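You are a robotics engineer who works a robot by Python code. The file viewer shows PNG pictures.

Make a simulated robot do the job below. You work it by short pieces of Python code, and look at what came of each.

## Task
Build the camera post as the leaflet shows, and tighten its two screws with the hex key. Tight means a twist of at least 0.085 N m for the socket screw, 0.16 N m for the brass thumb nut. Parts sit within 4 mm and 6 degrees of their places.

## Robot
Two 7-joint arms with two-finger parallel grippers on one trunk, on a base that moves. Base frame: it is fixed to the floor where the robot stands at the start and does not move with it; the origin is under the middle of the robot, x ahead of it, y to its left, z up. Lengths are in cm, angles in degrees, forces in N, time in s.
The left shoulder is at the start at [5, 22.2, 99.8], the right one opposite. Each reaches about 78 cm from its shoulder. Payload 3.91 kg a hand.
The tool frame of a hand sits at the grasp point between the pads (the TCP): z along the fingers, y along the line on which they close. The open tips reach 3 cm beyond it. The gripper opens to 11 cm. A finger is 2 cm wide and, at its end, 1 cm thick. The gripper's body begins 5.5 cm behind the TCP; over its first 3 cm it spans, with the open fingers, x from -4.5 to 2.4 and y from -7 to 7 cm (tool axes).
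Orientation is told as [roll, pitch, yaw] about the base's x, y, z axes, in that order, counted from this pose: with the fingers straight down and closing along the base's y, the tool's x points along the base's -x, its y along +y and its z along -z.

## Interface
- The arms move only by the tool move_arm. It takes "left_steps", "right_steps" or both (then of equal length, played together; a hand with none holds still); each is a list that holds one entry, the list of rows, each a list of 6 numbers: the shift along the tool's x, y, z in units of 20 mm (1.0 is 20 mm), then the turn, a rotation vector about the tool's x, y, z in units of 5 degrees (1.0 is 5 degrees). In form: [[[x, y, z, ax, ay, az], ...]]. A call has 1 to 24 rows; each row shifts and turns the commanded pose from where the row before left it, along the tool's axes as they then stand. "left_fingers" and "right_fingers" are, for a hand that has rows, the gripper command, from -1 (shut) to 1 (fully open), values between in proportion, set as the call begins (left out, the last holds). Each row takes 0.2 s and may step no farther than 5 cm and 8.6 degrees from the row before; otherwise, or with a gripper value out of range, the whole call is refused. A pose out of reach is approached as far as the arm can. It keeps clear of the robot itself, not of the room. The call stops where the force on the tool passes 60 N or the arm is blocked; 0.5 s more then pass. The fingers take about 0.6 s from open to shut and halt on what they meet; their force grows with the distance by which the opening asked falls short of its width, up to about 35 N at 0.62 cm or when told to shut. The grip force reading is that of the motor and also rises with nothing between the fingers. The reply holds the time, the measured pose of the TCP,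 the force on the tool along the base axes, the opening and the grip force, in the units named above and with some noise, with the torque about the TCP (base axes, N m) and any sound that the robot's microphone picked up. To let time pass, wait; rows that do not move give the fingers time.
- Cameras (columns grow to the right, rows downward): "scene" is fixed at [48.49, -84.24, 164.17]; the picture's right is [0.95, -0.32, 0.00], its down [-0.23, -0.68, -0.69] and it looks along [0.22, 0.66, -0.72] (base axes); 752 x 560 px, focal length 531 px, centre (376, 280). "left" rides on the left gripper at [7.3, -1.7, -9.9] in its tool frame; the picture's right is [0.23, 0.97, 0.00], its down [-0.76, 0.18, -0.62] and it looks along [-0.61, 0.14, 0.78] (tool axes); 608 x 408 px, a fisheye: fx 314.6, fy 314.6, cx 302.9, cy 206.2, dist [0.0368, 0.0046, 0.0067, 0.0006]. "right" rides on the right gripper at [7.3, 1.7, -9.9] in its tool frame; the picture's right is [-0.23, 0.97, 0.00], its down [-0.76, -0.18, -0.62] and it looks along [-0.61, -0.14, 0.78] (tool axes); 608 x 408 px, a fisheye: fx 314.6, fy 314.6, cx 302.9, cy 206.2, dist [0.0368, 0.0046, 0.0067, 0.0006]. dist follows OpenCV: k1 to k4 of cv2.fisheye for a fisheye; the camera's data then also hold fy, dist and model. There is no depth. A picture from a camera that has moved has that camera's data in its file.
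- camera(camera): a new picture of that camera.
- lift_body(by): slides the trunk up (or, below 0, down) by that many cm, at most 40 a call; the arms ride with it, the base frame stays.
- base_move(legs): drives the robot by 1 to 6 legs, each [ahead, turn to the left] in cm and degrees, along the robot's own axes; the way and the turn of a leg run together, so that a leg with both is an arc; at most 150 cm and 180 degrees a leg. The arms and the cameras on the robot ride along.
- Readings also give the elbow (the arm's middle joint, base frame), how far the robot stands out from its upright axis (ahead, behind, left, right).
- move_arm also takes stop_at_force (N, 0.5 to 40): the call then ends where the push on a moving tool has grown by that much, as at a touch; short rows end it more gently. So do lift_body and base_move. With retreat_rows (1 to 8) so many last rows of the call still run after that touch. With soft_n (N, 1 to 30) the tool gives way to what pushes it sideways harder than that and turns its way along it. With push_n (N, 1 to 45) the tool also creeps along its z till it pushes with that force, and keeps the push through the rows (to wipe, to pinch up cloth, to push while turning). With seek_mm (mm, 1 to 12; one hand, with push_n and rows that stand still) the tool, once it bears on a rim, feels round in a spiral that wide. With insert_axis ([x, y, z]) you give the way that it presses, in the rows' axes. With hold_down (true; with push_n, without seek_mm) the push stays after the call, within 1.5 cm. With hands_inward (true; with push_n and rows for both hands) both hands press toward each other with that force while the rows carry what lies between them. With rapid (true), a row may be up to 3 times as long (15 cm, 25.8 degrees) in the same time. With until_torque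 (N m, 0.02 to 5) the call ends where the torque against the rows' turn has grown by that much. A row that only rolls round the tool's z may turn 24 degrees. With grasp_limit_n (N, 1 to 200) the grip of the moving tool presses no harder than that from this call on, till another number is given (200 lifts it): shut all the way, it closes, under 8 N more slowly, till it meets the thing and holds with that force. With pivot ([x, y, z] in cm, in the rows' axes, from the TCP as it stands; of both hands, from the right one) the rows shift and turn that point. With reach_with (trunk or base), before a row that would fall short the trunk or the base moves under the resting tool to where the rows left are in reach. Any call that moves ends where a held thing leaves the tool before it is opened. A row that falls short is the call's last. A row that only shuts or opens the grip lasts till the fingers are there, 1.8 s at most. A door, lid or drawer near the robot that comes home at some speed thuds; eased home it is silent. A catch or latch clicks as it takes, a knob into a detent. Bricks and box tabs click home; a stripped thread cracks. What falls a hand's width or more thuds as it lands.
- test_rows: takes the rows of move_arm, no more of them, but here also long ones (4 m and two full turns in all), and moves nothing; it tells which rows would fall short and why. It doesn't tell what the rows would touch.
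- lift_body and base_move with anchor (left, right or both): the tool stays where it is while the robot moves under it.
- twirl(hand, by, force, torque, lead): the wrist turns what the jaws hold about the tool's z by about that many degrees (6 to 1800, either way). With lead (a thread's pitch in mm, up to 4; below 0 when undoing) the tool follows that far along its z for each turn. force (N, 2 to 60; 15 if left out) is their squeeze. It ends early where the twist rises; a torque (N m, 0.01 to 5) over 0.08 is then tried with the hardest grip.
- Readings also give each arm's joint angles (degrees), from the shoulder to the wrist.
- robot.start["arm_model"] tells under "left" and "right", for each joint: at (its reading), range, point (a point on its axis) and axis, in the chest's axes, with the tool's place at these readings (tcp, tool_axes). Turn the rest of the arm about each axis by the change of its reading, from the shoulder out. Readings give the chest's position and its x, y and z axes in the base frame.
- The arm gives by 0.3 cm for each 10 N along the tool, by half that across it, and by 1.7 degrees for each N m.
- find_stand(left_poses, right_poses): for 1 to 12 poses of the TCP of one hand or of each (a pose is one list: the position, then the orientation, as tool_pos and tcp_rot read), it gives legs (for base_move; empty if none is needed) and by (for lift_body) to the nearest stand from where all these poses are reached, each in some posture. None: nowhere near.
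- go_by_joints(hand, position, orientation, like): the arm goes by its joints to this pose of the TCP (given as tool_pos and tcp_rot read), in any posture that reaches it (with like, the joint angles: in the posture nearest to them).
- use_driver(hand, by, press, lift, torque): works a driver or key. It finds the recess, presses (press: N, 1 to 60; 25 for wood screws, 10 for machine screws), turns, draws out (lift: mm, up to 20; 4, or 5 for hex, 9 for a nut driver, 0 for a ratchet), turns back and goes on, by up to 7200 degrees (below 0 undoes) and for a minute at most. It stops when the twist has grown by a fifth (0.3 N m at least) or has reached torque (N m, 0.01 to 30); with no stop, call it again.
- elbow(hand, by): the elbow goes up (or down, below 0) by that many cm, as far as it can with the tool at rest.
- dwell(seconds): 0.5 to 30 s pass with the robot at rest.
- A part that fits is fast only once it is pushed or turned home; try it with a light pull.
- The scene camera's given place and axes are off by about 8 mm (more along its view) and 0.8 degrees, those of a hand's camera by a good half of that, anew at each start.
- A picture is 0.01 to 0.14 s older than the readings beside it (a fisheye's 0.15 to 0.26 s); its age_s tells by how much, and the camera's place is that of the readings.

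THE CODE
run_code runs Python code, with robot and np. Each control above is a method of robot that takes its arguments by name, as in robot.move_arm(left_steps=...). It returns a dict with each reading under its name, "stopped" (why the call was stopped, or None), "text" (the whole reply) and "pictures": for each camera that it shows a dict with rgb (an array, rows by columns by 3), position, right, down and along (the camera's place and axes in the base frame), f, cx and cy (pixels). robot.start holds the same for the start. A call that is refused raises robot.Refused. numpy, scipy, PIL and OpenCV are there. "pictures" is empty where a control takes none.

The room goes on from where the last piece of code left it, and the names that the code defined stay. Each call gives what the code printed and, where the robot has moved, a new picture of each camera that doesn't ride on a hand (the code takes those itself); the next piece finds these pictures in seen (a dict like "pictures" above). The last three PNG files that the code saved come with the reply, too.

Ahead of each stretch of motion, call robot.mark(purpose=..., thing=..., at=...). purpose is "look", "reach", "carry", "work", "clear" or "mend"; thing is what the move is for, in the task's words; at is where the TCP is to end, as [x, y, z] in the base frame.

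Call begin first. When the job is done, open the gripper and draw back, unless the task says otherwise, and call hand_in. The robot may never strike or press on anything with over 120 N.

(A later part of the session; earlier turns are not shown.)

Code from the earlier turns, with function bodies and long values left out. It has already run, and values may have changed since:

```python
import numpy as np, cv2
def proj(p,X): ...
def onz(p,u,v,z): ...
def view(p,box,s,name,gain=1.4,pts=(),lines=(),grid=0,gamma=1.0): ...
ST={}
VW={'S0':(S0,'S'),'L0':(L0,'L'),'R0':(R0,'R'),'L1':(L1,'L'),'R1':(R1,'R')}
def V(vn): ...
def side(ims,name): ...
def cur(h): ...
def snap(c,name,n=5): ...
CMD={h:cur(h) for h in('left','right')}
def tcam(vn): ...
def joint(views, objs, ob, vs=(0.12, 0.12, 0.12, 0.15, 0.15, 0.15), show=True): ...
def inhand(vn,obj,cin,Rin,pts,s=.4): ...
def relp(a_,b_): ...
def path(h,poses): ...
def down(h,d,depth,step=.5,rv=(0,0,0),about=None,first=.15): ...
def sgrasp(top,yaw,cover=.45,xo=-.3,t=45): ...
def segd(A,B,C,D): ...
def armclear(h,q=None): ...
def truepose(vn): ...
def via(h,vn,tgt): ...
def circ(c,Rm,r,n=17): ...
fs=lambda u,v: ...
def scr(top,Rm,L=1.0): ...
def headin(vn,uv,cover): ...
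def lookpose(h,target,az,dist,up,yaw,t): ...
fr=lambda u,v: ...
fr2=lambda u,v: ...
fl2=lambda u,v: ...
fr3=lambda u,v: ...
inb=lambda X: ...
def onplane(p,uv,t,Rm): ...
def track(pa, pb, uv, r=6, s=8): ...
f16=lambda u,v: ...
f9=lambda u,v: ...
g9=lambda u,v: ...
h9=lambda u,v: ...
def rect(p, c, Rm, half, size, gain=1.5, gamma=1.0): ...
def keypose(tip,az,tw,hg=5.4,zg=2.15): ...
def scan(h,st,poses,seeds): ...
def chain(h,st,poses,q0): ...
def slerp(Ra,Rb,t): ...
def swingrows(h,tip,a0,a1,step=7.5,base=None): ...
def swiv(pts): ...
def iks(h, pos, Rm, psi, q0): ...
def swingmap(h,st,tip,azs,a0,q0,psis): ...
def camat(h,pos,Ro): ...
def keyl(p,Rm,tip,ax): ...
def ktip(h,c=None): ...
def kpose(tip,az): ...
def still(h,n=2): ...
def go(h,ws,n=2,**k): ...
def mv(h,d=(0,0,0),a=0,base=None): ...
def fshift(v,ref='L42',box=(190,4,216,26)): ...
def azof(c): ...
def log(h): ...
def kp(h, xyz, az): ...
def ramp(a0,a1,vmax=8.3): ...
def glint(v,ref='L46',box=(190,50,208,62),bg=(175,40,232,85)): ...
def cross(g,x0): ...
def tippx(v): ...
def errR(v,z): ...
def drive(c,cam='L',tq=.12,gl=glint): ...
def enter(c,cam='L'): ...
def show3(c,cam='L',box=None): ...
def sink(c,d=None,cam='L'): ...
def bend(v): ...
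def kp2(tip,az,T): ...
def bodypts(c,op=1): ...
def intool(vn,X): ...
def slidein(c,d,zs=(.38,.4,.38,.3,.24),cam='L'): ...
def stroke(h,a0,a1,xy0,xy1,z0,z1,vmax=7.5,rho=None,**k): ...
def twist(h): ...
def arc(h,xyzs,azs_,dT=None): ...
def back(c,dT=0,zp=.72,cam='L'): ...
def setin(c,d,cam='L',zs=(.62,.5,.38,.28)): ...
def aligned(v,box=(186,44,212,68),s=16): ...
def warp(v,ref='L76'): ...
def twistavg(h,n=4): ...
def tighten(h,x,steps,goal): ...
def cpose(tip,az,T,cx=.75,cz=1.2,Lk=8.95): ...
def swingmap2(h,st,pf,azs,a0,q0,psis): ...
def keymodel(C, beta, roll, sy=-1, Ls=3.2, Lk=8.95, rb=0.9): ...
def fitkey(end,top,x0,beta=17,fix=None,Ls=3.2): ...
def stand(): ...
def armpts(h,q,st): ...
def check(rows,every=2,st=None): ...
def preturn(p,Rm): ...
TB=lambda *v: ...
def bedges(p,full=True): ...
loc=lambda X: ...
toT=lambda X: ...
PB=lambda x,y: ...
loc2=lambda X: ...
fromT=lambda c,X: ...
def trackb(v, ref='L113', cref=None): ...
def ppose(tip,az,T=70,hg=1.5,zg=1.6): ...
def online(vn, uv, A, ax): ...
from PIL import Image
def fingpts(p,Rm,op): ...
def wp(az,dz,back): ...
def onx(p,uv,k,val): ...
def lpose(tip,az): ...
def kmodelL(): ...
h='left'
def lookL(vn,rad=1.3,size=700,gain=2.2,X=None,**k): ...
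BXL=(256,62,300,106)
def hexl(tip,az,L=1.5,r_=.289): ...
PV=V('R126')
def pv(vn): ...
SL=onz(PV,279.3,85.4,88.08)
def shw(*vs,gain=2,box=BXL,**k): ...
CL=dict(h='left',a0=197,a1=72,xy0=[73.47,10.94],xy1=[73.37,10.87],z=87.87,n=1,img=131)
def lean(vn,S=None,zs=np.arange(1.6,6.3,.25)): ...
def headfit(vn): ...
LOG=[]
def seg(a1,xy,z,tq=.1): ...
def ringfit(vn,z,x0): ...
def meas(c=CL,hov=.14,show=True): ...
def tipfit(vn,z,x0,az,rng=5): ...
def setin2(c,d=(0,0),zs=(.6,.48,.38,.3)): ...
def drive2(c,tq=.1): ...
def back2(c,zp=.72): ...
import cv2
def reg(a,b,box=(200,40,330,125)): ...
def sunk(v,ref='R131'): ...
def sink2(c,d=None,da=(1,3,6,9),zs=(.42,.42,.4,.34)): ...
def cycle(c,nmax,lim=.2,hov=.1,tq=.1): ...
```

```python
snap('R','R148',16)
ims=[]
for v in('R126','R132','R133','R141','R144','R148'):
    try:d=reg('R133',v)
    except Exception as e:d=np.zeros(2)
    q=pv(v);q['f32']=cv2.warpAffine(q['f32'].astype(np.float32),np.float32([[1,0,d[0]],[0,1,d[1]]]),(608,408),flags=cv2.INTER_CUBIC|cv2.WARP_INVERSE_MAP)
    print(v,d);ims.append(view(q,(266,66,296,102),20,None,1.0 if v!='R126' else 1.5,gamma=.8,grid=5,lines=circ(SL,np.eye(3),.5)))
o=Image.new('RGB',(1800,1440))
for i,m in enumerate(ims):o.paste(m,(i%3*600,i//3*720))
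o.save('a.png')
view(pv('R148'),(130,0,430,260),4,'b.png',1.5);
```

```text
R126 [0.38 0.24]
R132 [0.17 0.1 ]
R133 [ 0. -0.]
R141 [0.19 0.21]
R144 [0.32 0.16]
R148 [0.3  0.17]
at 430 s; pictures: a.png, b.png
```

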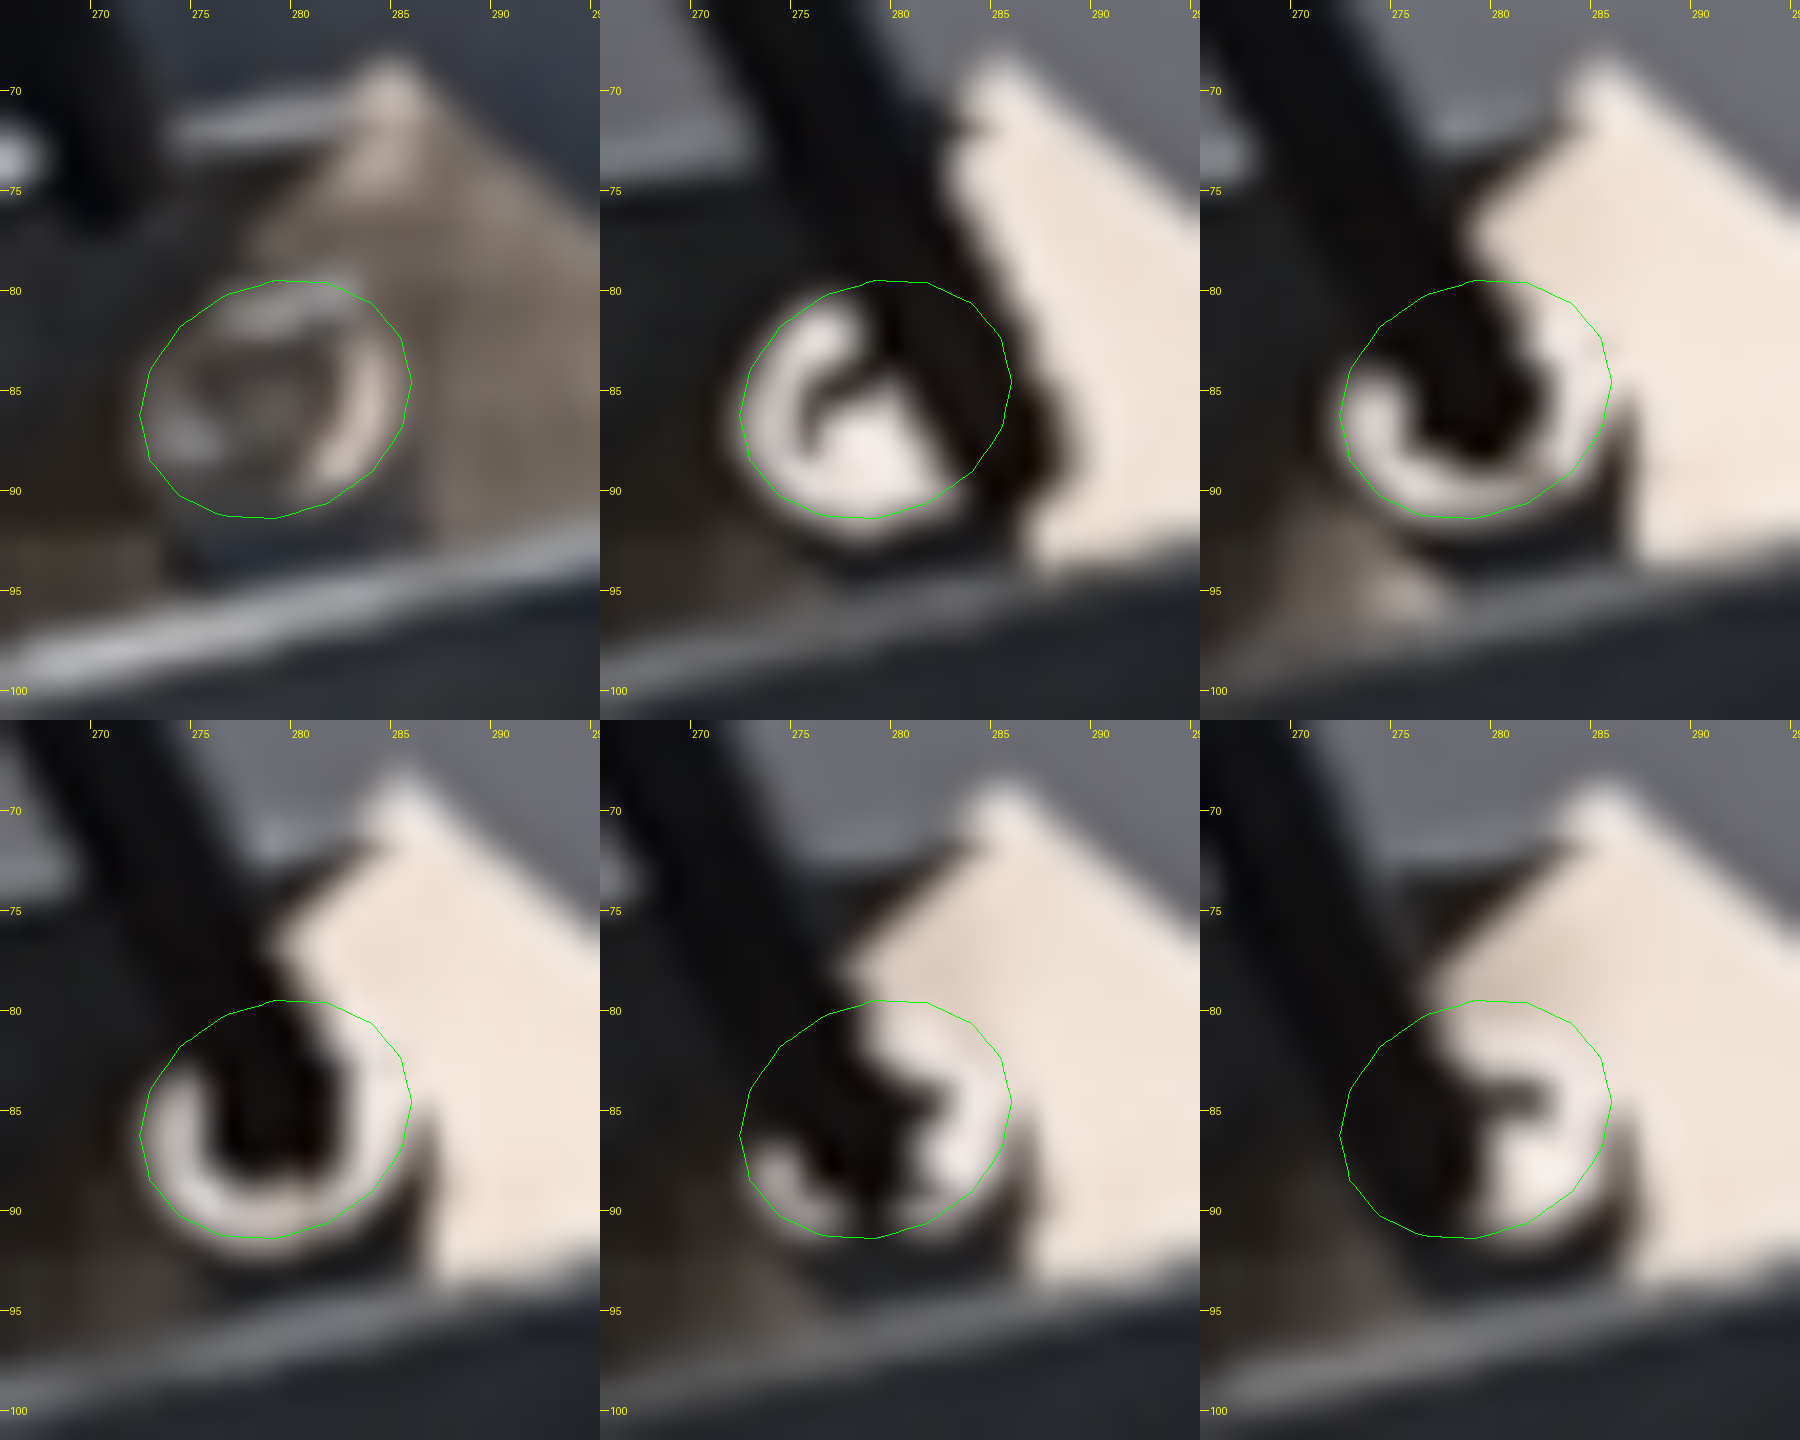

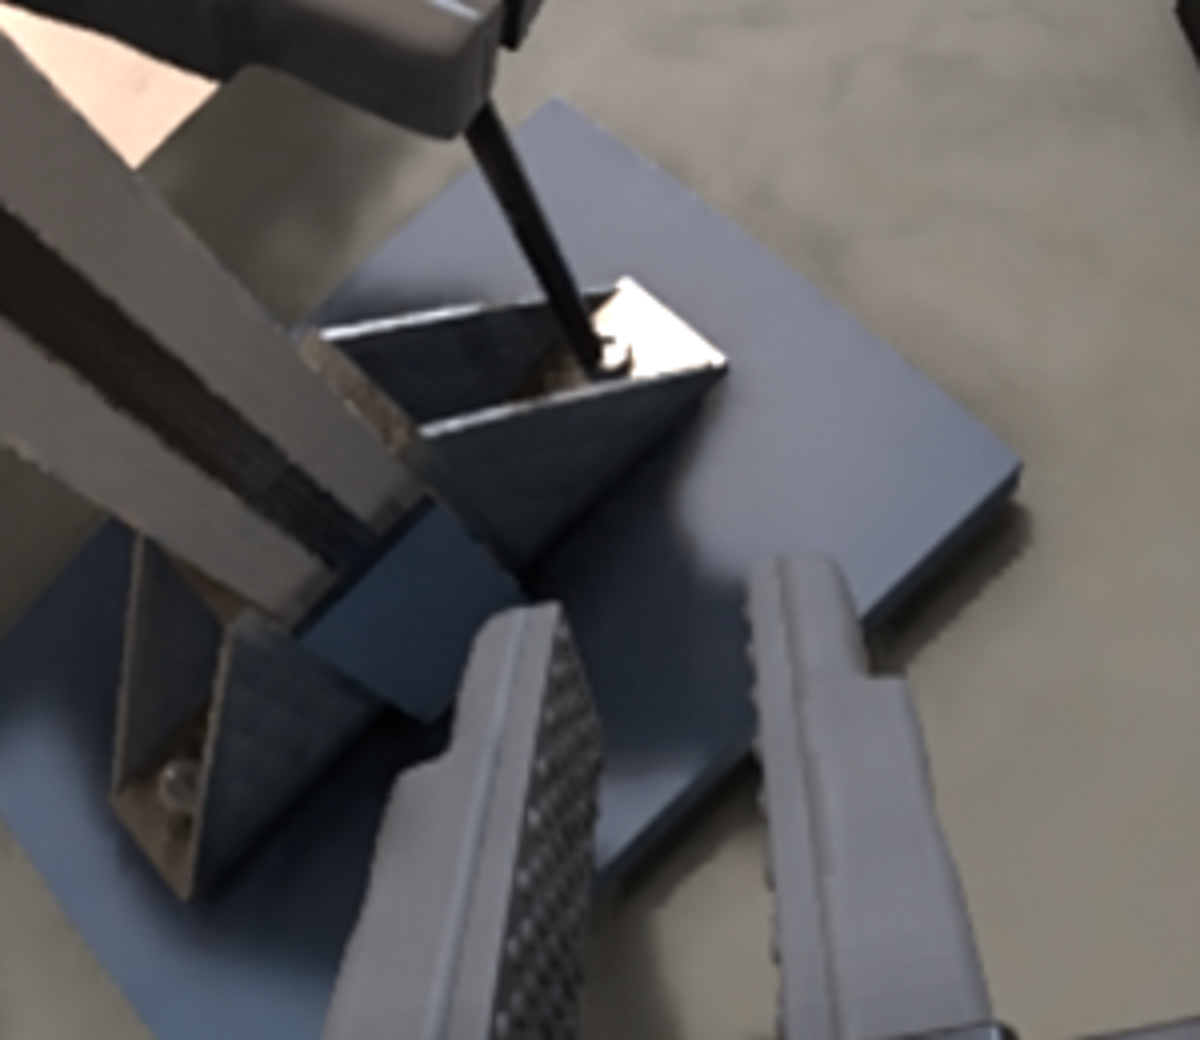

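```python
def ringat(vn,c=CL):
    # ring place from the background shift and the expected sinking
    uv=np.array(c['uv'])+reg('R133',vn);return onz(PV,*uv,88.08+c['z']-87.87)
CL['uv']=[279.5,86.1]
def meas(c=CL,hov=.1,show=True):
    vn='R%d'%c['img'];s_=ringat(vn,c);zh=s_[2];t_=tipfit(vn,zh+hov,s_[:2],azof(CMD[h]));rf=ringfit(vn,zh,s_[:2])
    print(vn,'ringfit-ring',np.round(rf-s_,2)[:2],'tip off',np.round(t_-s_,2)[:2],'lean',lean(vn,s_)[:2])
    if show: side([view(pv(vn),BXL,15,None,1,gamma=.75,grid=5),view(pv(vn),BXL,15,None,1.0,gamma=.75,grid=5,lines=hexl(t_,azof(CMD[h]))+circ(s_,np.eye(3),.5))],'a.png')
    return (t_-s_)[:2]
def hover(c,d,zs=(.86,.8)):
    x=ktip(h,CMD[h])[:2]+d;a=azof(CMD[h])%360
    go(h,arc(h,[list(x)+[c['z']+zz] for zz in zs],[a]*len(zs)),n=2);c['img']+=1;snap('R','R%d'%c['img'],6)
o=meas()
hover(CL,[.08,.23]);o=meas(hov=.12)
```

```text
R148 ringfit-ring [0.14 0.19] tip off [-0.03 -0.27] lean (np.float64(0.56), np.float64(-0.22))
t 430.5 None tip [73.26 11.03 88.51] cmd [73.19 10.95 88.67] F [0.13, -0.09, 0.32] T [-0.02, -0.03, 0.03] op 0.46 elb [42.33, 30.19, 110.86] q [118.8, 27.9, -99.4, 128.1, -134.7, 80.5, 98.4]
R149 ringfit-ring [0.03 0.  ] tip off [0.05 0.02] lean (np.float64(0.32), np.float64(0.07))
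at 431 s; pictures: scene, a.png
```

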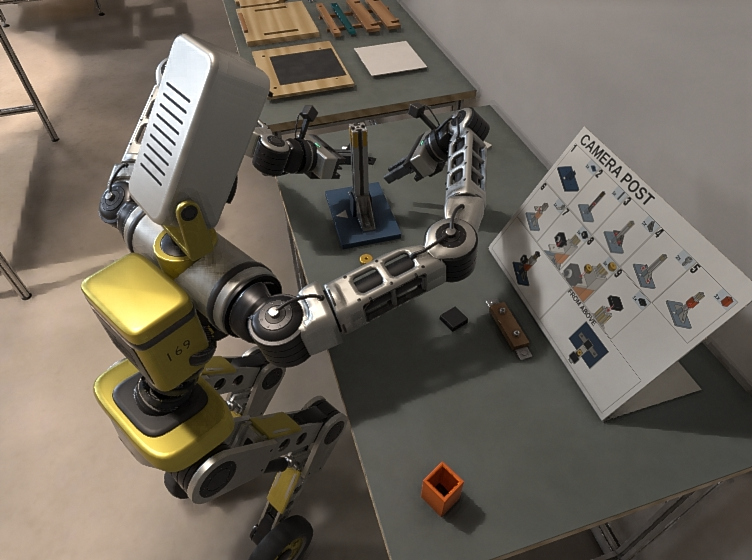

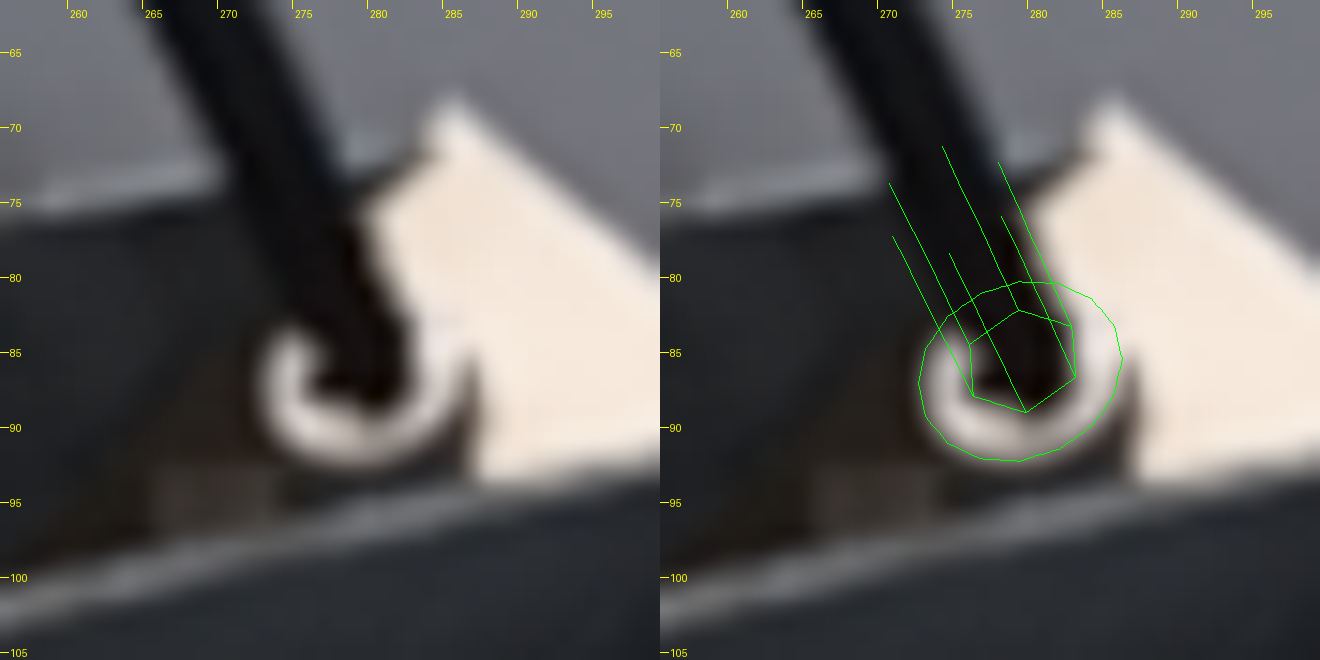

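```python
ok=setin2(CL,[-.03,-.04],zs=(.7,.58,.46,.36,.3));o=meas(hov=0)
if ok:
    F=np.array(ST[h+'_mean force']);x=ktip(h,CMD[h])[:2]+.03*F[:2]
    F=seg(168,x+[.14,.02],87.9)
```

```text
t 432.0 None tip [73.36 10.82 88.22] cmd [73.16 10.91 88.17] F [-1.69, -0.78, 4.21] T [-0.04, 0.05, 0.0] op 0.46 elb [42.18, 30.53, 110.18] q [118.3, 27.9, -99.7, 128.5, -135.6, 80.7, 98.9]
R150 ringfit-ring [ 0.01 -0.02] tip off [-0.02  0.02] lean (np.float64(0.49), np.float64(0.02))
at 432 s; pictures: scene, a.png
```

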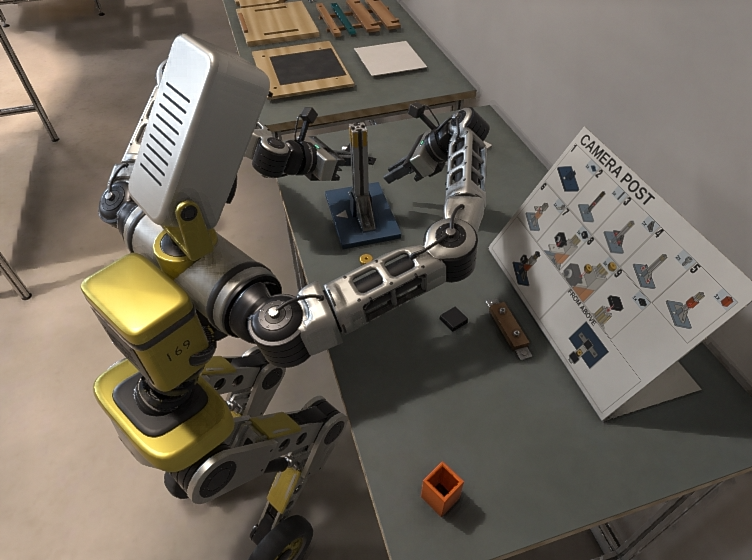

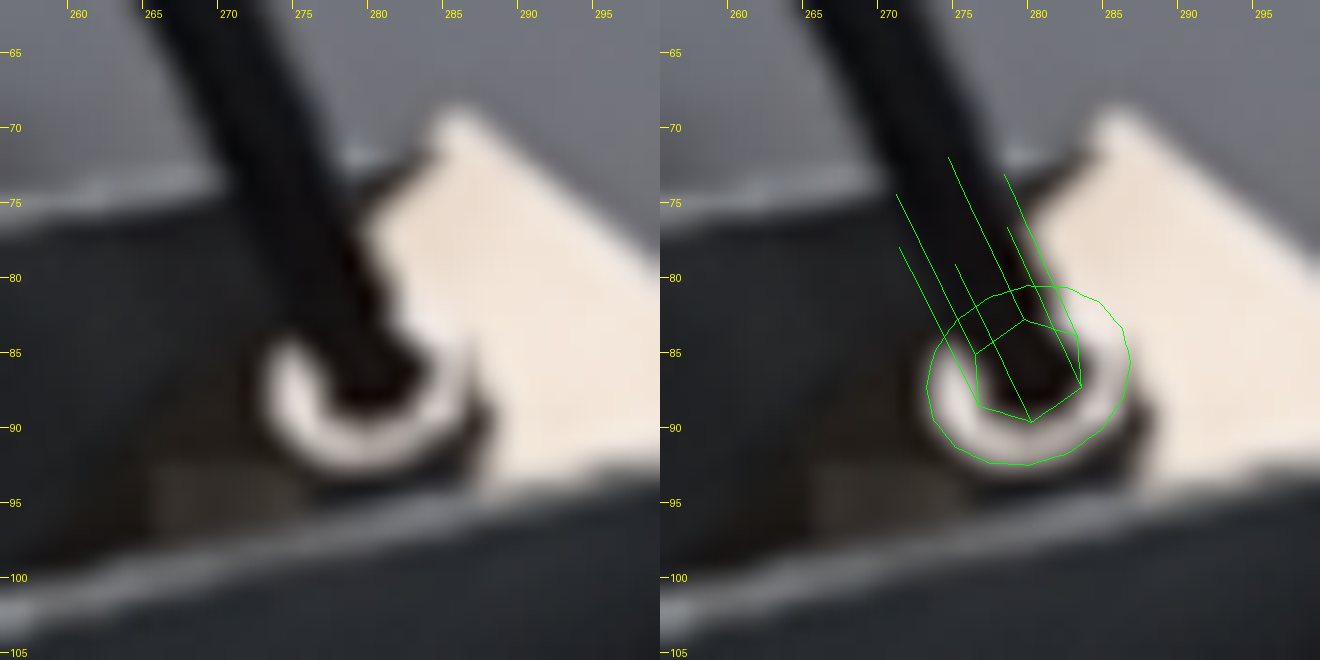

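```python
F=np.array(ST[h+'_mean force']);x=ktip(h,CMD[h])[:2]+.03*F[:2];CL['xy0']=[73.13,10.86]
def seg(a1,xy,z,tq=.1,vmax=7.5):
    a=azof(CMD[h])%360;t0=ktip(h,CMD[h])
    r=stroke(h,a,a1,t0[:2],xy,t0[2],z,rho=0,n=3,until_torque=tq,vmax=vmax);F=np.array(r[h+'_mean force'])
    CL['img']+=1;vn='R%d'%CL['img'];snap('R',vn,5);print(vn,'lean',lean(vn)[:2],'twist',twist(h));LOG.append((a1,xy,z,F));return F
x=x+[.12,.02];F=seg(168,x,87.98)
x=x+.04*F[:2]+[.1,0];F=seg(125,x,87.95,vmax=5)
x=x+.04*F[:2]+[.06,-.04];F=seg(75,x,87.93)
CL['n']=5;o=meas(hov=0);print(sunk('R%d'%CL['img']))
```

```text
t 433.9 None tip [73.36 10.74 88.24] cmd [73.23 10.91 87.98] F [-1.21, -0.19, 4.45] T [-0.08, 0.02, 0.02] op 0.46 elb [34.29, 34.88, 107.1] q [116.8, 47.0, -103.0, 128.3, -131.5, 39.4, 69.2]
R151 lean (np.float64(-0.3), np.float64(0.07)) twist 0.027
t 436.6 None tip [73.46 10.83 88.14] cmd [73.28 10.9  87.95] F [-1.17, -0.07, 7.2] T [-0.12, 0.06, 0.01] op 0.46 elb [35.85, 36.08, 99.91] q [95.6, 47.5, -83.5, 100.2, -41.5, 45.0, -46.6]
R152 lean (np.float64(0.29), np.float64(0.05)) twist 0.026
t 438.9 None tip [73.41 10.93 88.22] cmd [73.29 10.86 87.93] F [0.43, 2.15, 6.9] T [0.07, -0.07, 0.01] op 0.46 elb [49.84, 26.91, 99.91] q [92.6, 14.6, -76.8, 44.3, -29.4, 108.5, -85.5]
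R153 lean (np.float64(0.36), np.float64(0.01)) twist 0.011
R153 ringfit-ring [ 0.02 -0.02] tip off [ 0.   -0.03] lean (np.float64(0.35), np.float64(-0.03))
0.076
at 439 s; pictures: scene, a.png
```

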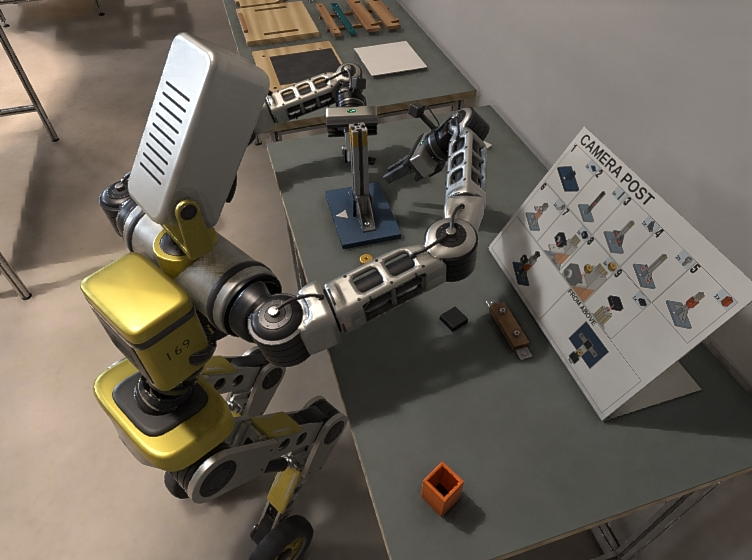

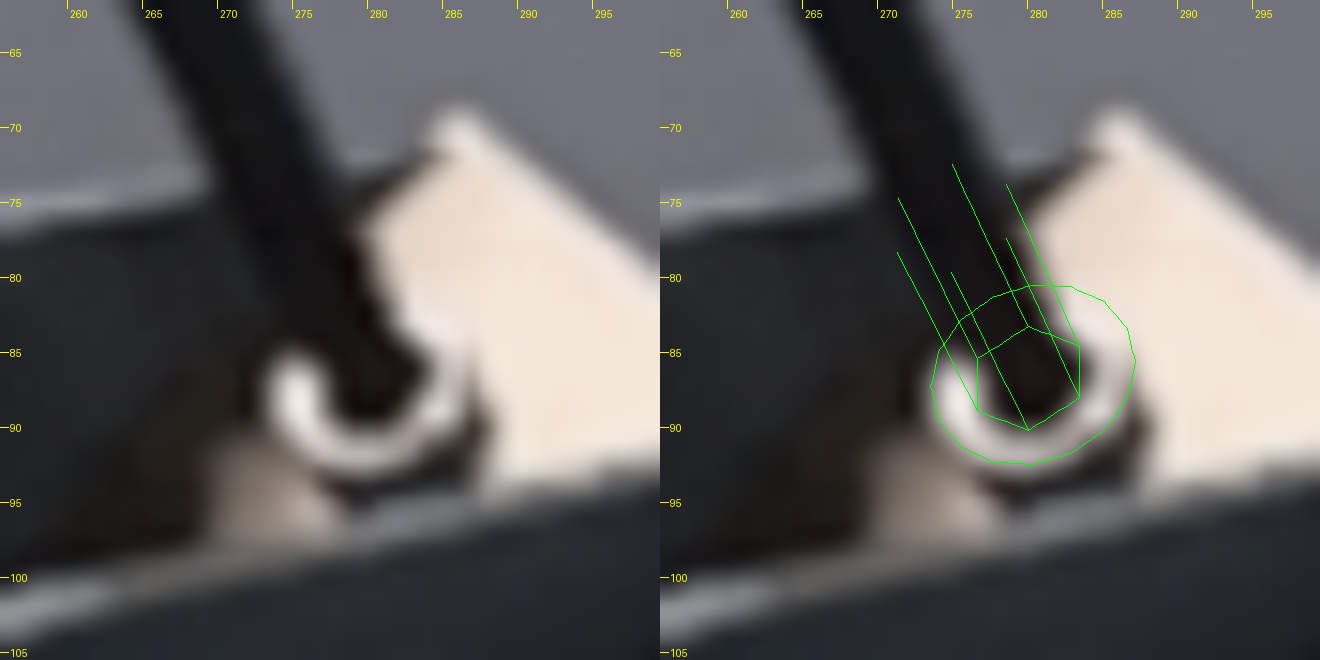

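```python
def reg2(a,b,box):
    A=[np.log(VW[v][0]['f32'].astype(np.float32).mean(2)+12)[box[1]:box[3],box[0]:box[2]] for v in(a,b)]
    return np.round(cv2.findTransformECC(A[0],A[1],np.eye(2,3,dtype=np.float32),cv2.MOTION_TRANSLATION,(3,100,1e-6),None,1)[1][:,2],2)
for v in('R138','R139','R140','R142','R144','R145','R148','R149','R150'):
    print(v,'finger',reg2('R141',v,(190,2,246,40)),'bg',reg('R141',v),'plate corner',reg2('R141',v,(360,95,400,135)),'post/br',reg2('R141',v,(150,170,200,232)))
X=np.array([73.3,10.8,96]);print([np.round(proj(PV,X+d)-proj(PV,X),2) for d in np.eye(3)*.1])
snap('L','L125');print(ST['chest position'])
side([view(V(v),(270,140,340,300),6,None,4,gamma=.7) for v in('L123','L124','L125')],'a.png')
side([view(pv(v),(200,0,310,110),5,None,1.5,gamma=.7) for v in('R141','R149','R150')],'b.png')
```

```text
R138 finger [ 3.01 -1.05] bg [ 0.01 -0.06] plate corner [-0.86  1.33] post/br [-0.13  0.14]
R139 finger [ 4.85 -3.03] bg [0.62 0.09] plate corner [-2.02  4.7 ] post/br [ 0.75 -0.54]
R140 finger [ 2.04 -0.58] bg [0.41 0.14] plate corner [-1.01  2.66] post/br [0.33 0.13]
R142 finger [2.   3.79] bg [ 0.12 -0.09] plate corner [-0.33  0.94] post/br [ 0.22 -0.23]
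R144 finger [-1.71  0.  ] bg [ 0.14 -0.04] plate corner [-1.75  3.63] post/br [-0.03  0.14]
R145 finger [1.64 1.16] bg [0.76 0.32] plate corner [-1.55  4.22] post/br [0.68 0.3 ]
R148 finger [-1.02  0.16] bg [ 0.13 -0.04] plate corner [-0.98  1.79] post/br [-0.03  0.11]
R149 finger [ 2.85 -3.1 ] bg [-0.15 -0.14] plate corner [-0.31  0.49] post/br [-0.   -0.33]
R150 finger [5.43 1.76] bg [0.47 0.14] plate corner [-0.89  2.4 ] post/br [ 0.61 -0.38]
[array([1.25, 0.73]), array([ 1.41, -1.26]), array([-0.63, -1.28])]
[34.1, -14.37, 97.92]
at 439 s; pictures: a.png, b.png
```

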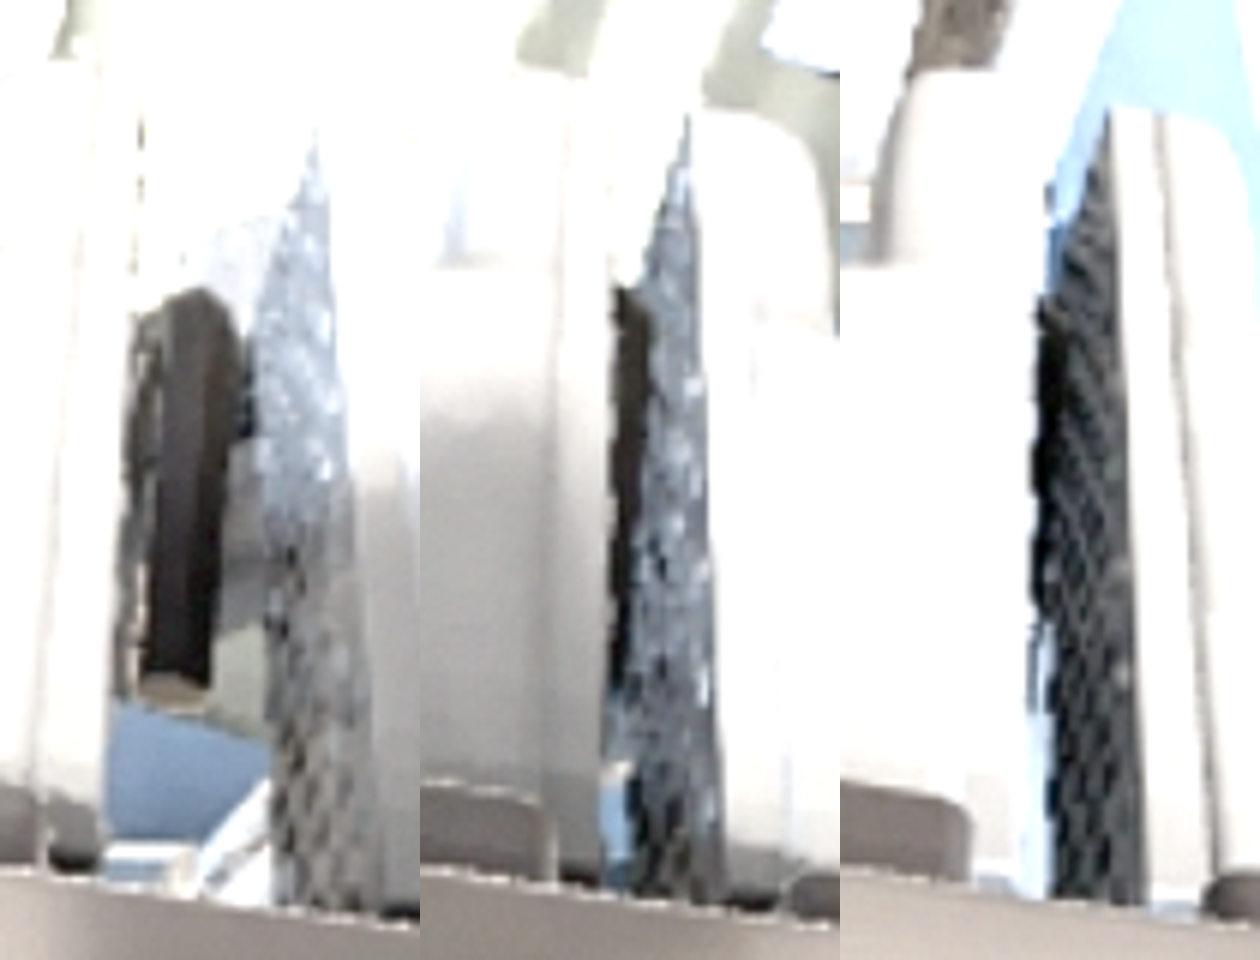

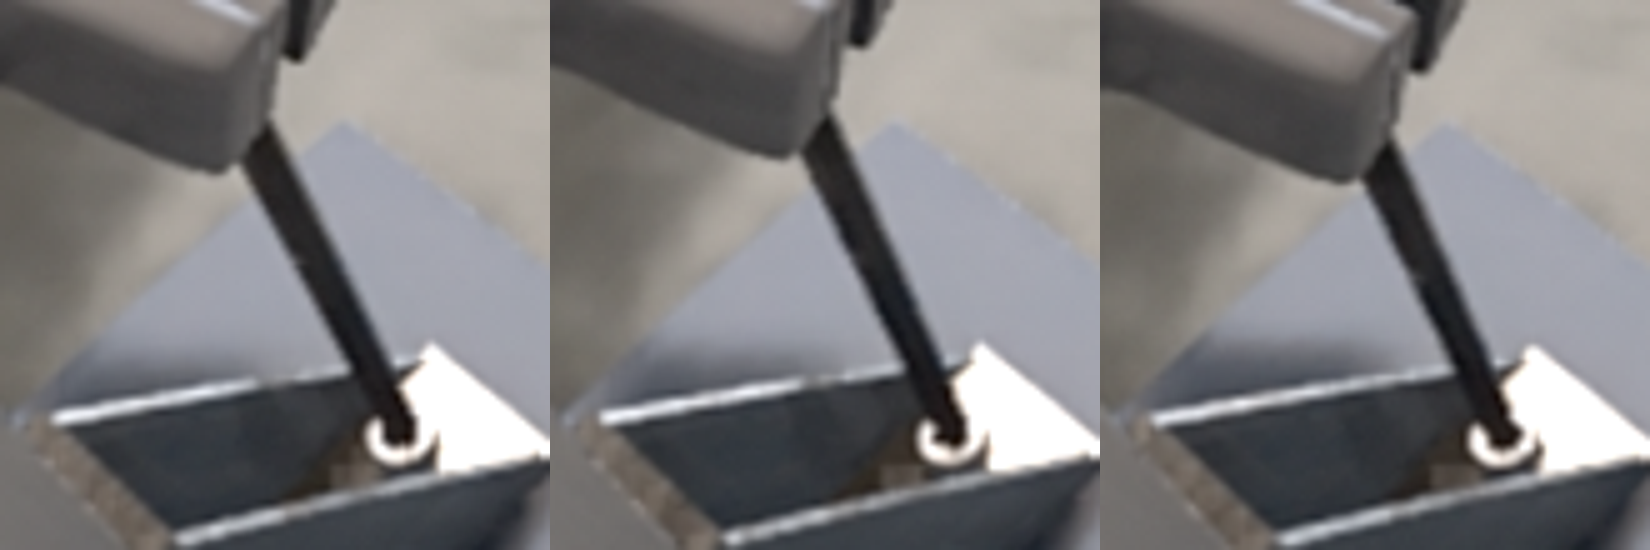

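```python
snap('L','L125',16)
side([view(V(v),(284,165,324,275),10,None,g,gamma=.6,grid=10) for v,g in(('L123',1.5),('L124',1.8),('L125',2.2))],'a.png')
tc=tcam('L125')
for C in([.25,0,1.8],[0,0,1.8],[.25,0,1.55]):
    K=keymodel(C,23,90,Ls=3.3);print(C,np.round(proj(tc,K[[4,5,-1]]+[.27,0,0]),1).tolist())
```

```text
[0.25, 0, 1.8] [[303.8, 183.8], [304.1, 185.6], [297.9, 244.6]]
[0, 0, 1.8] [[302.5, 188.2], [302.8, 190.1], [296.5, 248.8]]
[0.25, 0, 1.55] [[303.8, 187.0], [304.1, 188.9], [297.8, 249.2]]
at 439 s; pictures: a.png
```

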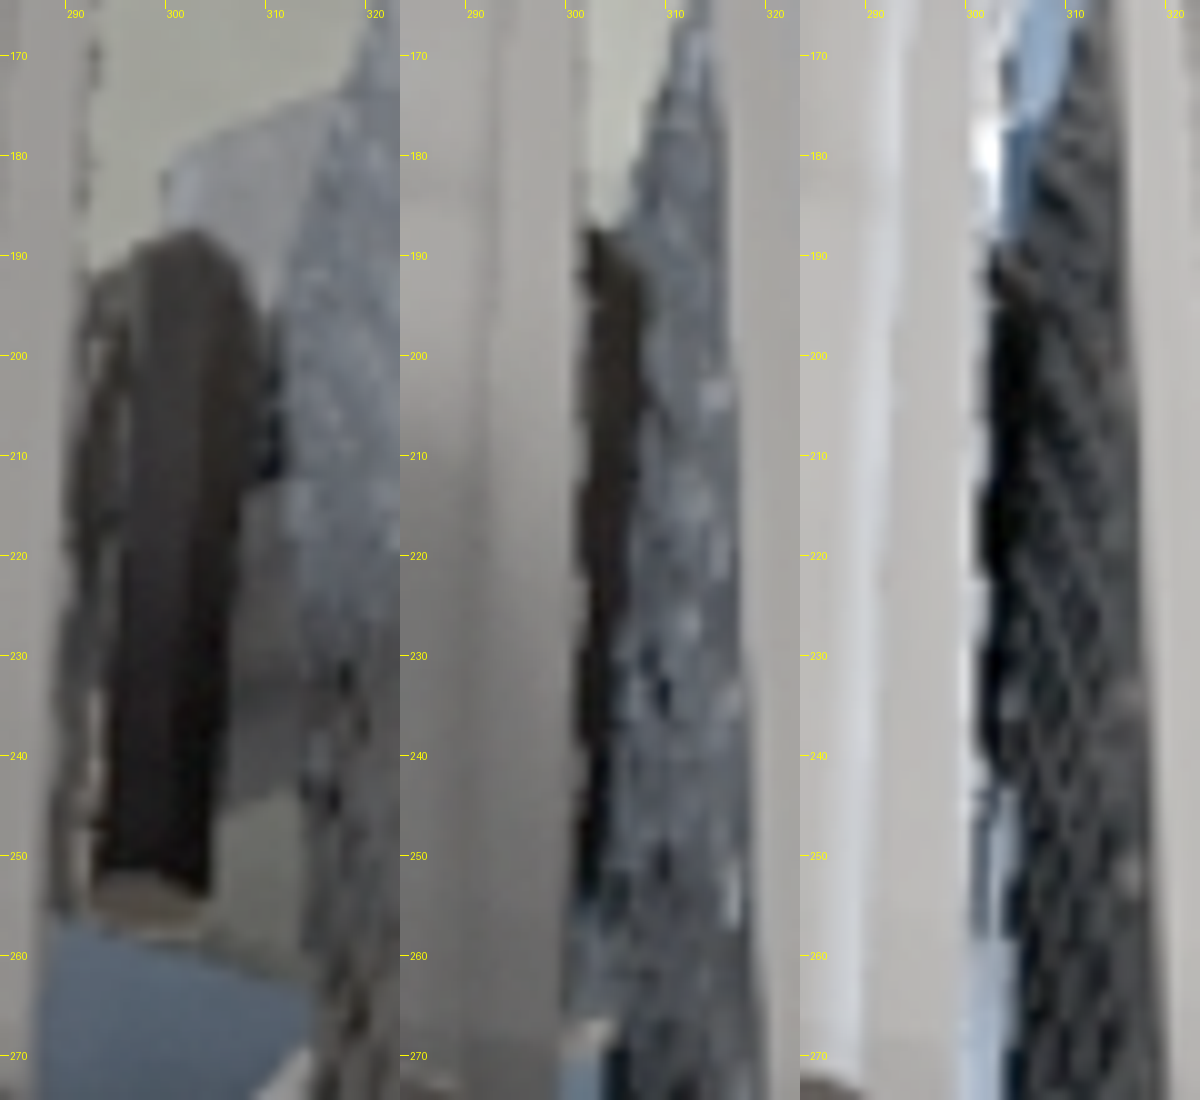

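```python
CL.update(z=88.0,xy0=[73.13,10.86],xym=[73.2,10.9],xy1=[73.31,10.92],zh=87.95)
def newring(c):
    vn='R%d'%c['img'];c['uv']=list(proj(PV,ringfit(vn,c['zh'],ringat(vn,c)[:2]))-reg('R133',vn))
def ringat(vn,c=CL): return onz(PV,*(np.array(c['uv'])+reg('R133',vn)),c['zh'])
newring(CL);print(CL['uv'])
def bend():
    p=snap('L','Ltmp',4);g=p['f32'].mean(2)[178:204,303:306].mean(1);d=g[:-2]-g[2:];i=int(np.argmax(d));return 178+i+1+float(np.round((d[min(i+1,len(d)-1)]-d[i-1])/(2*(2*d[i]-d[i-1]-d[min(i+1,len(d)-1)])),1))
def drive2(c,tq=.1):
    a=azof(CMD[h])%360;x0=ktip(h,CMD[h]);z=c['z'];a1=c['a1'];az_=[a-3]
    while az_[-1]>a1+6: az_.append(az_[-1]-(5.6 if 128<az_[-1]<168 else 8.2))
    az_=np.array(az_+[az_[-1]-3.5]);az_=a+(az_-a)*(a1-a)/(az_[-1]-a);t=(az_-a)/(a1-a)
    u=np.clip(t*4,0,1)[:,None];xy=x0[:2]*(1-u)+u*(np.array(c['xym'])+(np.array(c['xy1'])-c['xym'])*np.clip((t[:,None]-.25)/.75,0,1))
    zz=z+.02-.05*t+(x0[2]-z)*np.clip(1-t*8,0,1)
    r=go(h,arc(h,np.c_[xy,zz],az_),n=3,until_torque=tq);c['n']+=1;c['img']+=1;vn='R%d'%c['img'];snap('R',vn,5)
    if r['stopped']: print('stopped at az',azof(cur(h)),vn);return False
    F=np.array(r[h+'_mean force']);c['z']=z-.03+np.clip((F[2]-5)*.02,-.05,.06);c['xy1']=list(np.array(c['xy1'])+.015*F[:2]);c['zh']-=.033;newring(c)
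    print('== stroke',c['n'],vn,'z',round(c['z'],3),'uv',np.round(c['uv'],1),'lean',lean(vn)[0],'twist',twist(h),'bend',bend());return True
def cycle(c,nmax,hov=.12,tq=.1,start=0):
    for k in range(nmax):
        x0=np.array(c['xy0'])
        if not(start and k==0): back2(c,zp=.72)
        o=meas(c,hov=hov)
        if np.linalg.norm(o)>.13:
            if np.linalg.norm(o)>.4: print('look');return 'far'
            hover(c,-o*.9,zs=(.78,.72));o=meas(c,hov=hov)
            if np.linalg.norm(o)>.13: print('look');return 'far'
        d=-o*(np.linalg.norm(o)>.04)*.85
        zs=(.72,.58,.46,.36,.28) if np.any(d) else (.58,.46,.36,.28)
        ok=setin2(c,d,zs)
        if not ok and ktip(h)[2]>c['z']+.36:
            o=meas(c,hov=0)
            if np.linalg.norm(o)>.1: print('on rim');return 'rim'
            if not sink2(c): meas(c,hov=0);print('not in');return 'notin'
        elif not ok and ST[h+'_mean force'][2]>4.5: meas(c,hov=0);print('unsure');return 'unsure'
        c['xy0']=list(.4*x0+.6*ktip(h,CMD[h])[:2])
        ok=drive2(c,tq)
        if not ok: meas(c,hov=0);return 'torque'
    meas(c,hov=0);return 'done'
print(bend())
print(cycle(CL,2))
```

```text
[np.float64(279.4594712466423), np.float64(86.63032827019187)]
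188.79999999701977
t 443.9 None tip [73.35 10.93 88.64] cmd [73.13 10.86 88.72] F [0.0, 0.05, -0.04] T [-0.02, 0.0, 0.02] op 0.46 elb [41.67, 28.98, 112.31] q [124.5, 27.2, -103.8, 128.2, -132.6, 77.1, 101.6]
R154 ringfit-ring [0.01 0.  ] tip off [-0.05  0.16] lean (np.float64(-0.18), np.float64(0.17))
t 444.8 None tip [73.33 10.6  88.48] cmd [73.17 10.71 88.72] F [-0.02, -0.24, -0.04] T [0.03, -0.01, -0.01] op 0.46 elb [41.49, 29.19, 112.51] q [124.5, 26.8, -103.6, 128.0, -132.4, 77.4, 101.8]
R155 ringfit-ring [0.03 0.01] tip off [0.05 0.  ] lean (np.float64(-0.08), np.float64(-0.05))
t 446.3 None tip [73.44 10.75 88.21] cmd [73.13 10.71 88.28] F [0.58, 1.34, 2.64] T [0.11, -0.08, -0.02] op 0.46 elb [41.64, 29.18, 112.02] q [124.0, 26.5, -104.0, 128.5, -133.6, 78.0, 102.5]
t 450.9 None tip [73.57 10.99 88.1 ] cmd [73.31 10.92 87.97] F [0.45, 2.26, 8.31] T [0.04, -0.05, -0.02] op 0.46 elb [50.02, 26.8, 99.33] q [92.5, 14.5, -75.9, 43.8, -29.7, 108.9, -85.1]
== stroke 6 R157 z 88.03 uv [279.7  86.7] lean 1.32 twist -0.019 bend 188.40000000596046
t 455.9 None tip [73.43 10.83 88.45] cmd [73.13 10.77 88.75] F [-0.42, -0.01, 0.3] T [0.01, 0.01, 0.0] op 0.46 elb [41.87, 29.44, 111.78] q [121.1, 27.3, -101.7, 128.4, -134.5, 79.4, 100.6]
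R158 ringfit-ring [ 0.02 -0.01] tip off [0.08 0.04] lean (np.float64(-0.66), np.float64(0.14))
t 457.4 None tip [73.13 10.82 88.22] cmd [73.07 10.73 88.31] F [-0.62, -0.92, 2.74] T [-0.05, 0.05, -0.03] op 0.46 elb [42.14, 29.51, 111.33] q [120.6, 27.3, -101.8, 128.9, -135.1, 79.7, 101.1]
t 462.0 None tip [73.45 11.04 88.18] cmd [73.32 10.95 88.  ] F [-0.02, 0.89, 8.36] T [-0.12, -0.02, 0.0] op 0.46 elb [50.07, 26.9, 99.85] q [94.1, 14.8, -79.2, 43.6, -26.7, 108.5, -86.0]
== stroke 7 R160 z 88.06 uv [279.7  86.9] lean 1.4 twist 0.003 bend 181.59999999403954
R160 ringfit-ring [0.   0.01] tip off [-0.03  0.02] lean (np.float64(0.23), np.float64(0.1))
done
at 462 s; pictures: scene, a.png
```

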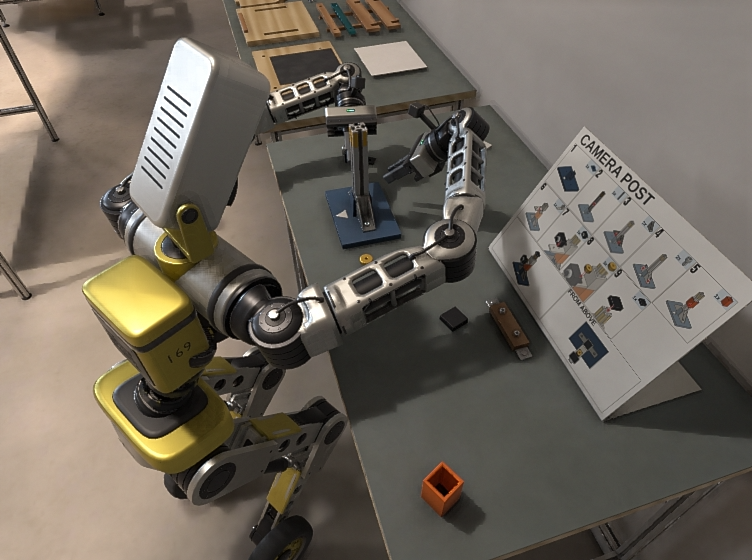

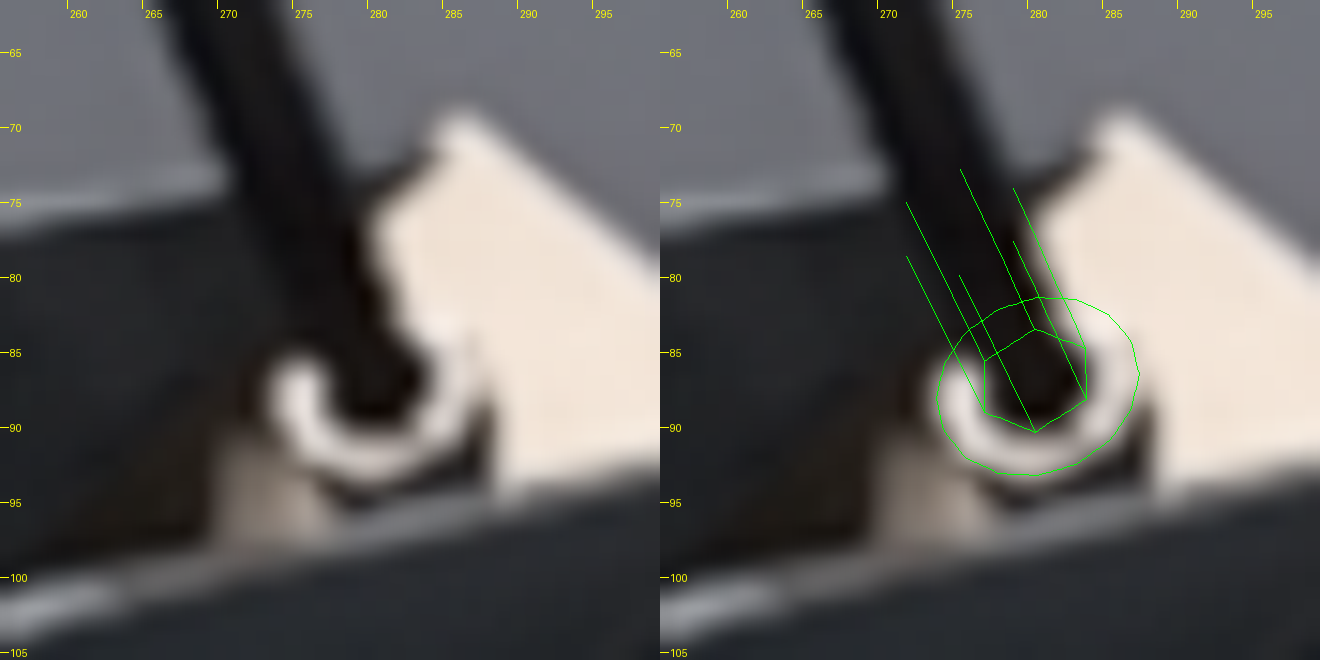

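```python
print(cycle(CL,3,hov=.16))
snap('L','L126',10)
side([view(V(v),(284,165,324,275),8,None,g,gamma=.6,grid=10) for v,g in(('L124',1.8),('L125',2.2),('L126',2.2))],'b.png')
```

```text
t 467.1 None tip [73.13 10.75 88.7 ] cmd [73.09 10.75 88.78] F [-0.16, -0.13, -0.39] T [-0.01, 0.01, 0.03] op 0.46 elb [40.64, 28.34, 113.68] q [127.6, 26.3, -106.2, 128.4, -131.3, 75.5, 103.7]
R161 ringfit-ring [0.01 0.01] tip off [-0.08  0.04] lean (np.float64(-0.9), np.float64(0.03))
t 468.6 None tip [73.26 10.71 88.21] cmd [73.16 10.71 88.34] F [-2.29, -0.88, 1.82] T [-0.1, 0.23, -0.01] op 0.46 elb [41.18, 28.13, 113.76] q [127.9, 25.9, -107.2, 128.2, -131.4, 74.9, 104.4]
t 473.1 None tip [73.34 11.12 88.11] cmd [73.32 10.97 88.03] F [0.79, 0.74, 8.78] T [0.05, 0.03, 0.02] op 0.46 elb [49.73, 23.94, 107.9] q [114.2, 8.6, -137.9, 44.3, -159.5, -107.1, 71.8]
== stroke 8 R163 z 88.09 uv [279.8  87.2] lean 1.6 twist 0.011 bend 189.59999999403954
t 478.0 None tip [73.25 10.79 88.57] cmd [73.13 10.73 88.81] F [0.22, -0.19, -0.01] T [0.0, 0.02, -0.02] op 0.46 elb [39.28, 25.23, 118.1] q [139.1, 21.8, -117.0, 128.2, -128.8, 66.8, 111.8]
R164 ringfit-ring [0. 0.] tip off [0.08 0.24] lean (np.float64(-2.2), np.float64(0.3))
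t 478.9 None tip [73.27 10.56 88.65] cmd [73.06 10.51 88.81] F [-0.12, -0.25, 0.13] T [-0.05, 0.03, -0.01] op 0.46 elb [39.71, 25.07, 117.96] q [139.1, 21.3, -116.7, 128.2, -128.5, 67.2, 112.1]
R165 ringfit-ring [-0.01  0.02] tip off [ 0.05 -0.02] lean (np.float64(-2.07), np.float64(0.05))
t 480.4 None tip [73.07 10.57 88.4 ] cmd [73.03 10.52 88.37] F [-0.19, 0.07, -0.04] T [0.0, 0.03, -0.02] op 0.46 elb [39.76, 25.18, 118.12] q [138.7, 21.3, -116.8, 128.6, -129.1, 67.5, 112.5]
t 484.9 None tip [73.32 11.22 88.07] cmd [73.33 10.98 88.06] F [0.15, 2.07, 7.95] T [0.05, -0.01, 0.01] op 0.46 elb [49.82, 23.91, 108.27] q [114.2, 8.8, -137.8, 44.6, -159.7, -106.9, 71.8]
== stroke 9 R167 z 88.119 uv [279.9  87.3] lean 1.41 twist 0.015 bend 188.79999999701977
t 490.0 None tip [72.98 10.62 88.65] cmd [73.07 10.6  88.84] F [0.41, -0.01, 0.02] T [-0.05, 0.01, 0.0] op 0.46 elb [39.7, 25.8, 117.66] q [138.2, 22.2, -115.6, 128.5, -128.6, 68.2, 111.3]
R168 ringfit-ring [-0.01  0.02] tip off [-0.12  0.08] lean (np.float64(-2.25), np.float64(0.1))
t 490.9 None tip [73.24 10.53 88.55] cmd [73.18 10.54 88.84] F [0.2, 0.13, -0.02] T [0.02, -0.01, 0.04] op 0.46 elb [40.08, 25.47, 117.69] q [137.8, 21.8, -115.7, 128.1, -128.9, 68.2, 111.4]
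R169 ringfit-ring [0.   0.02] tip off [0.12 0.02] lean (np.float64(-1.95), np.float64(0.09))
t 492.4 None tip [73.08 10.46 88.29] cmd [73.07 10.52 88.4 ] F [-0.64, 0.77, 0.09] T [0.09, 0.01, 0.03] op 0.46 elb [39.74, 25.1, 117.92] q [138.5, 21.3, -116.4, 128.6, -129.0, 68.0, 112.3]
t 496.9 None tip [73.24 11.2  88.07] cmd [73.33 11.01 88.09] F [1.85, 2.17, 5.27] T [0.11, -0.12, 0.04] op 0.46 elb [49.67, 23.94, 108.24] q [114.6, 8.6, -138.4, 44.7, -159.3, -107.1, 71.6]
== stroke 10 R171 z 88.094 uv [280.   87.5] lean 0.89 twist 0.02 bend 188.40000000596046
R171 ringfit-ring [0. 0.] tip off [-0.02 -0.02] lean (np.float64(0.58), np.float64(0.02))
done
at 497 s; pictures: scene, a.png, b.png
```

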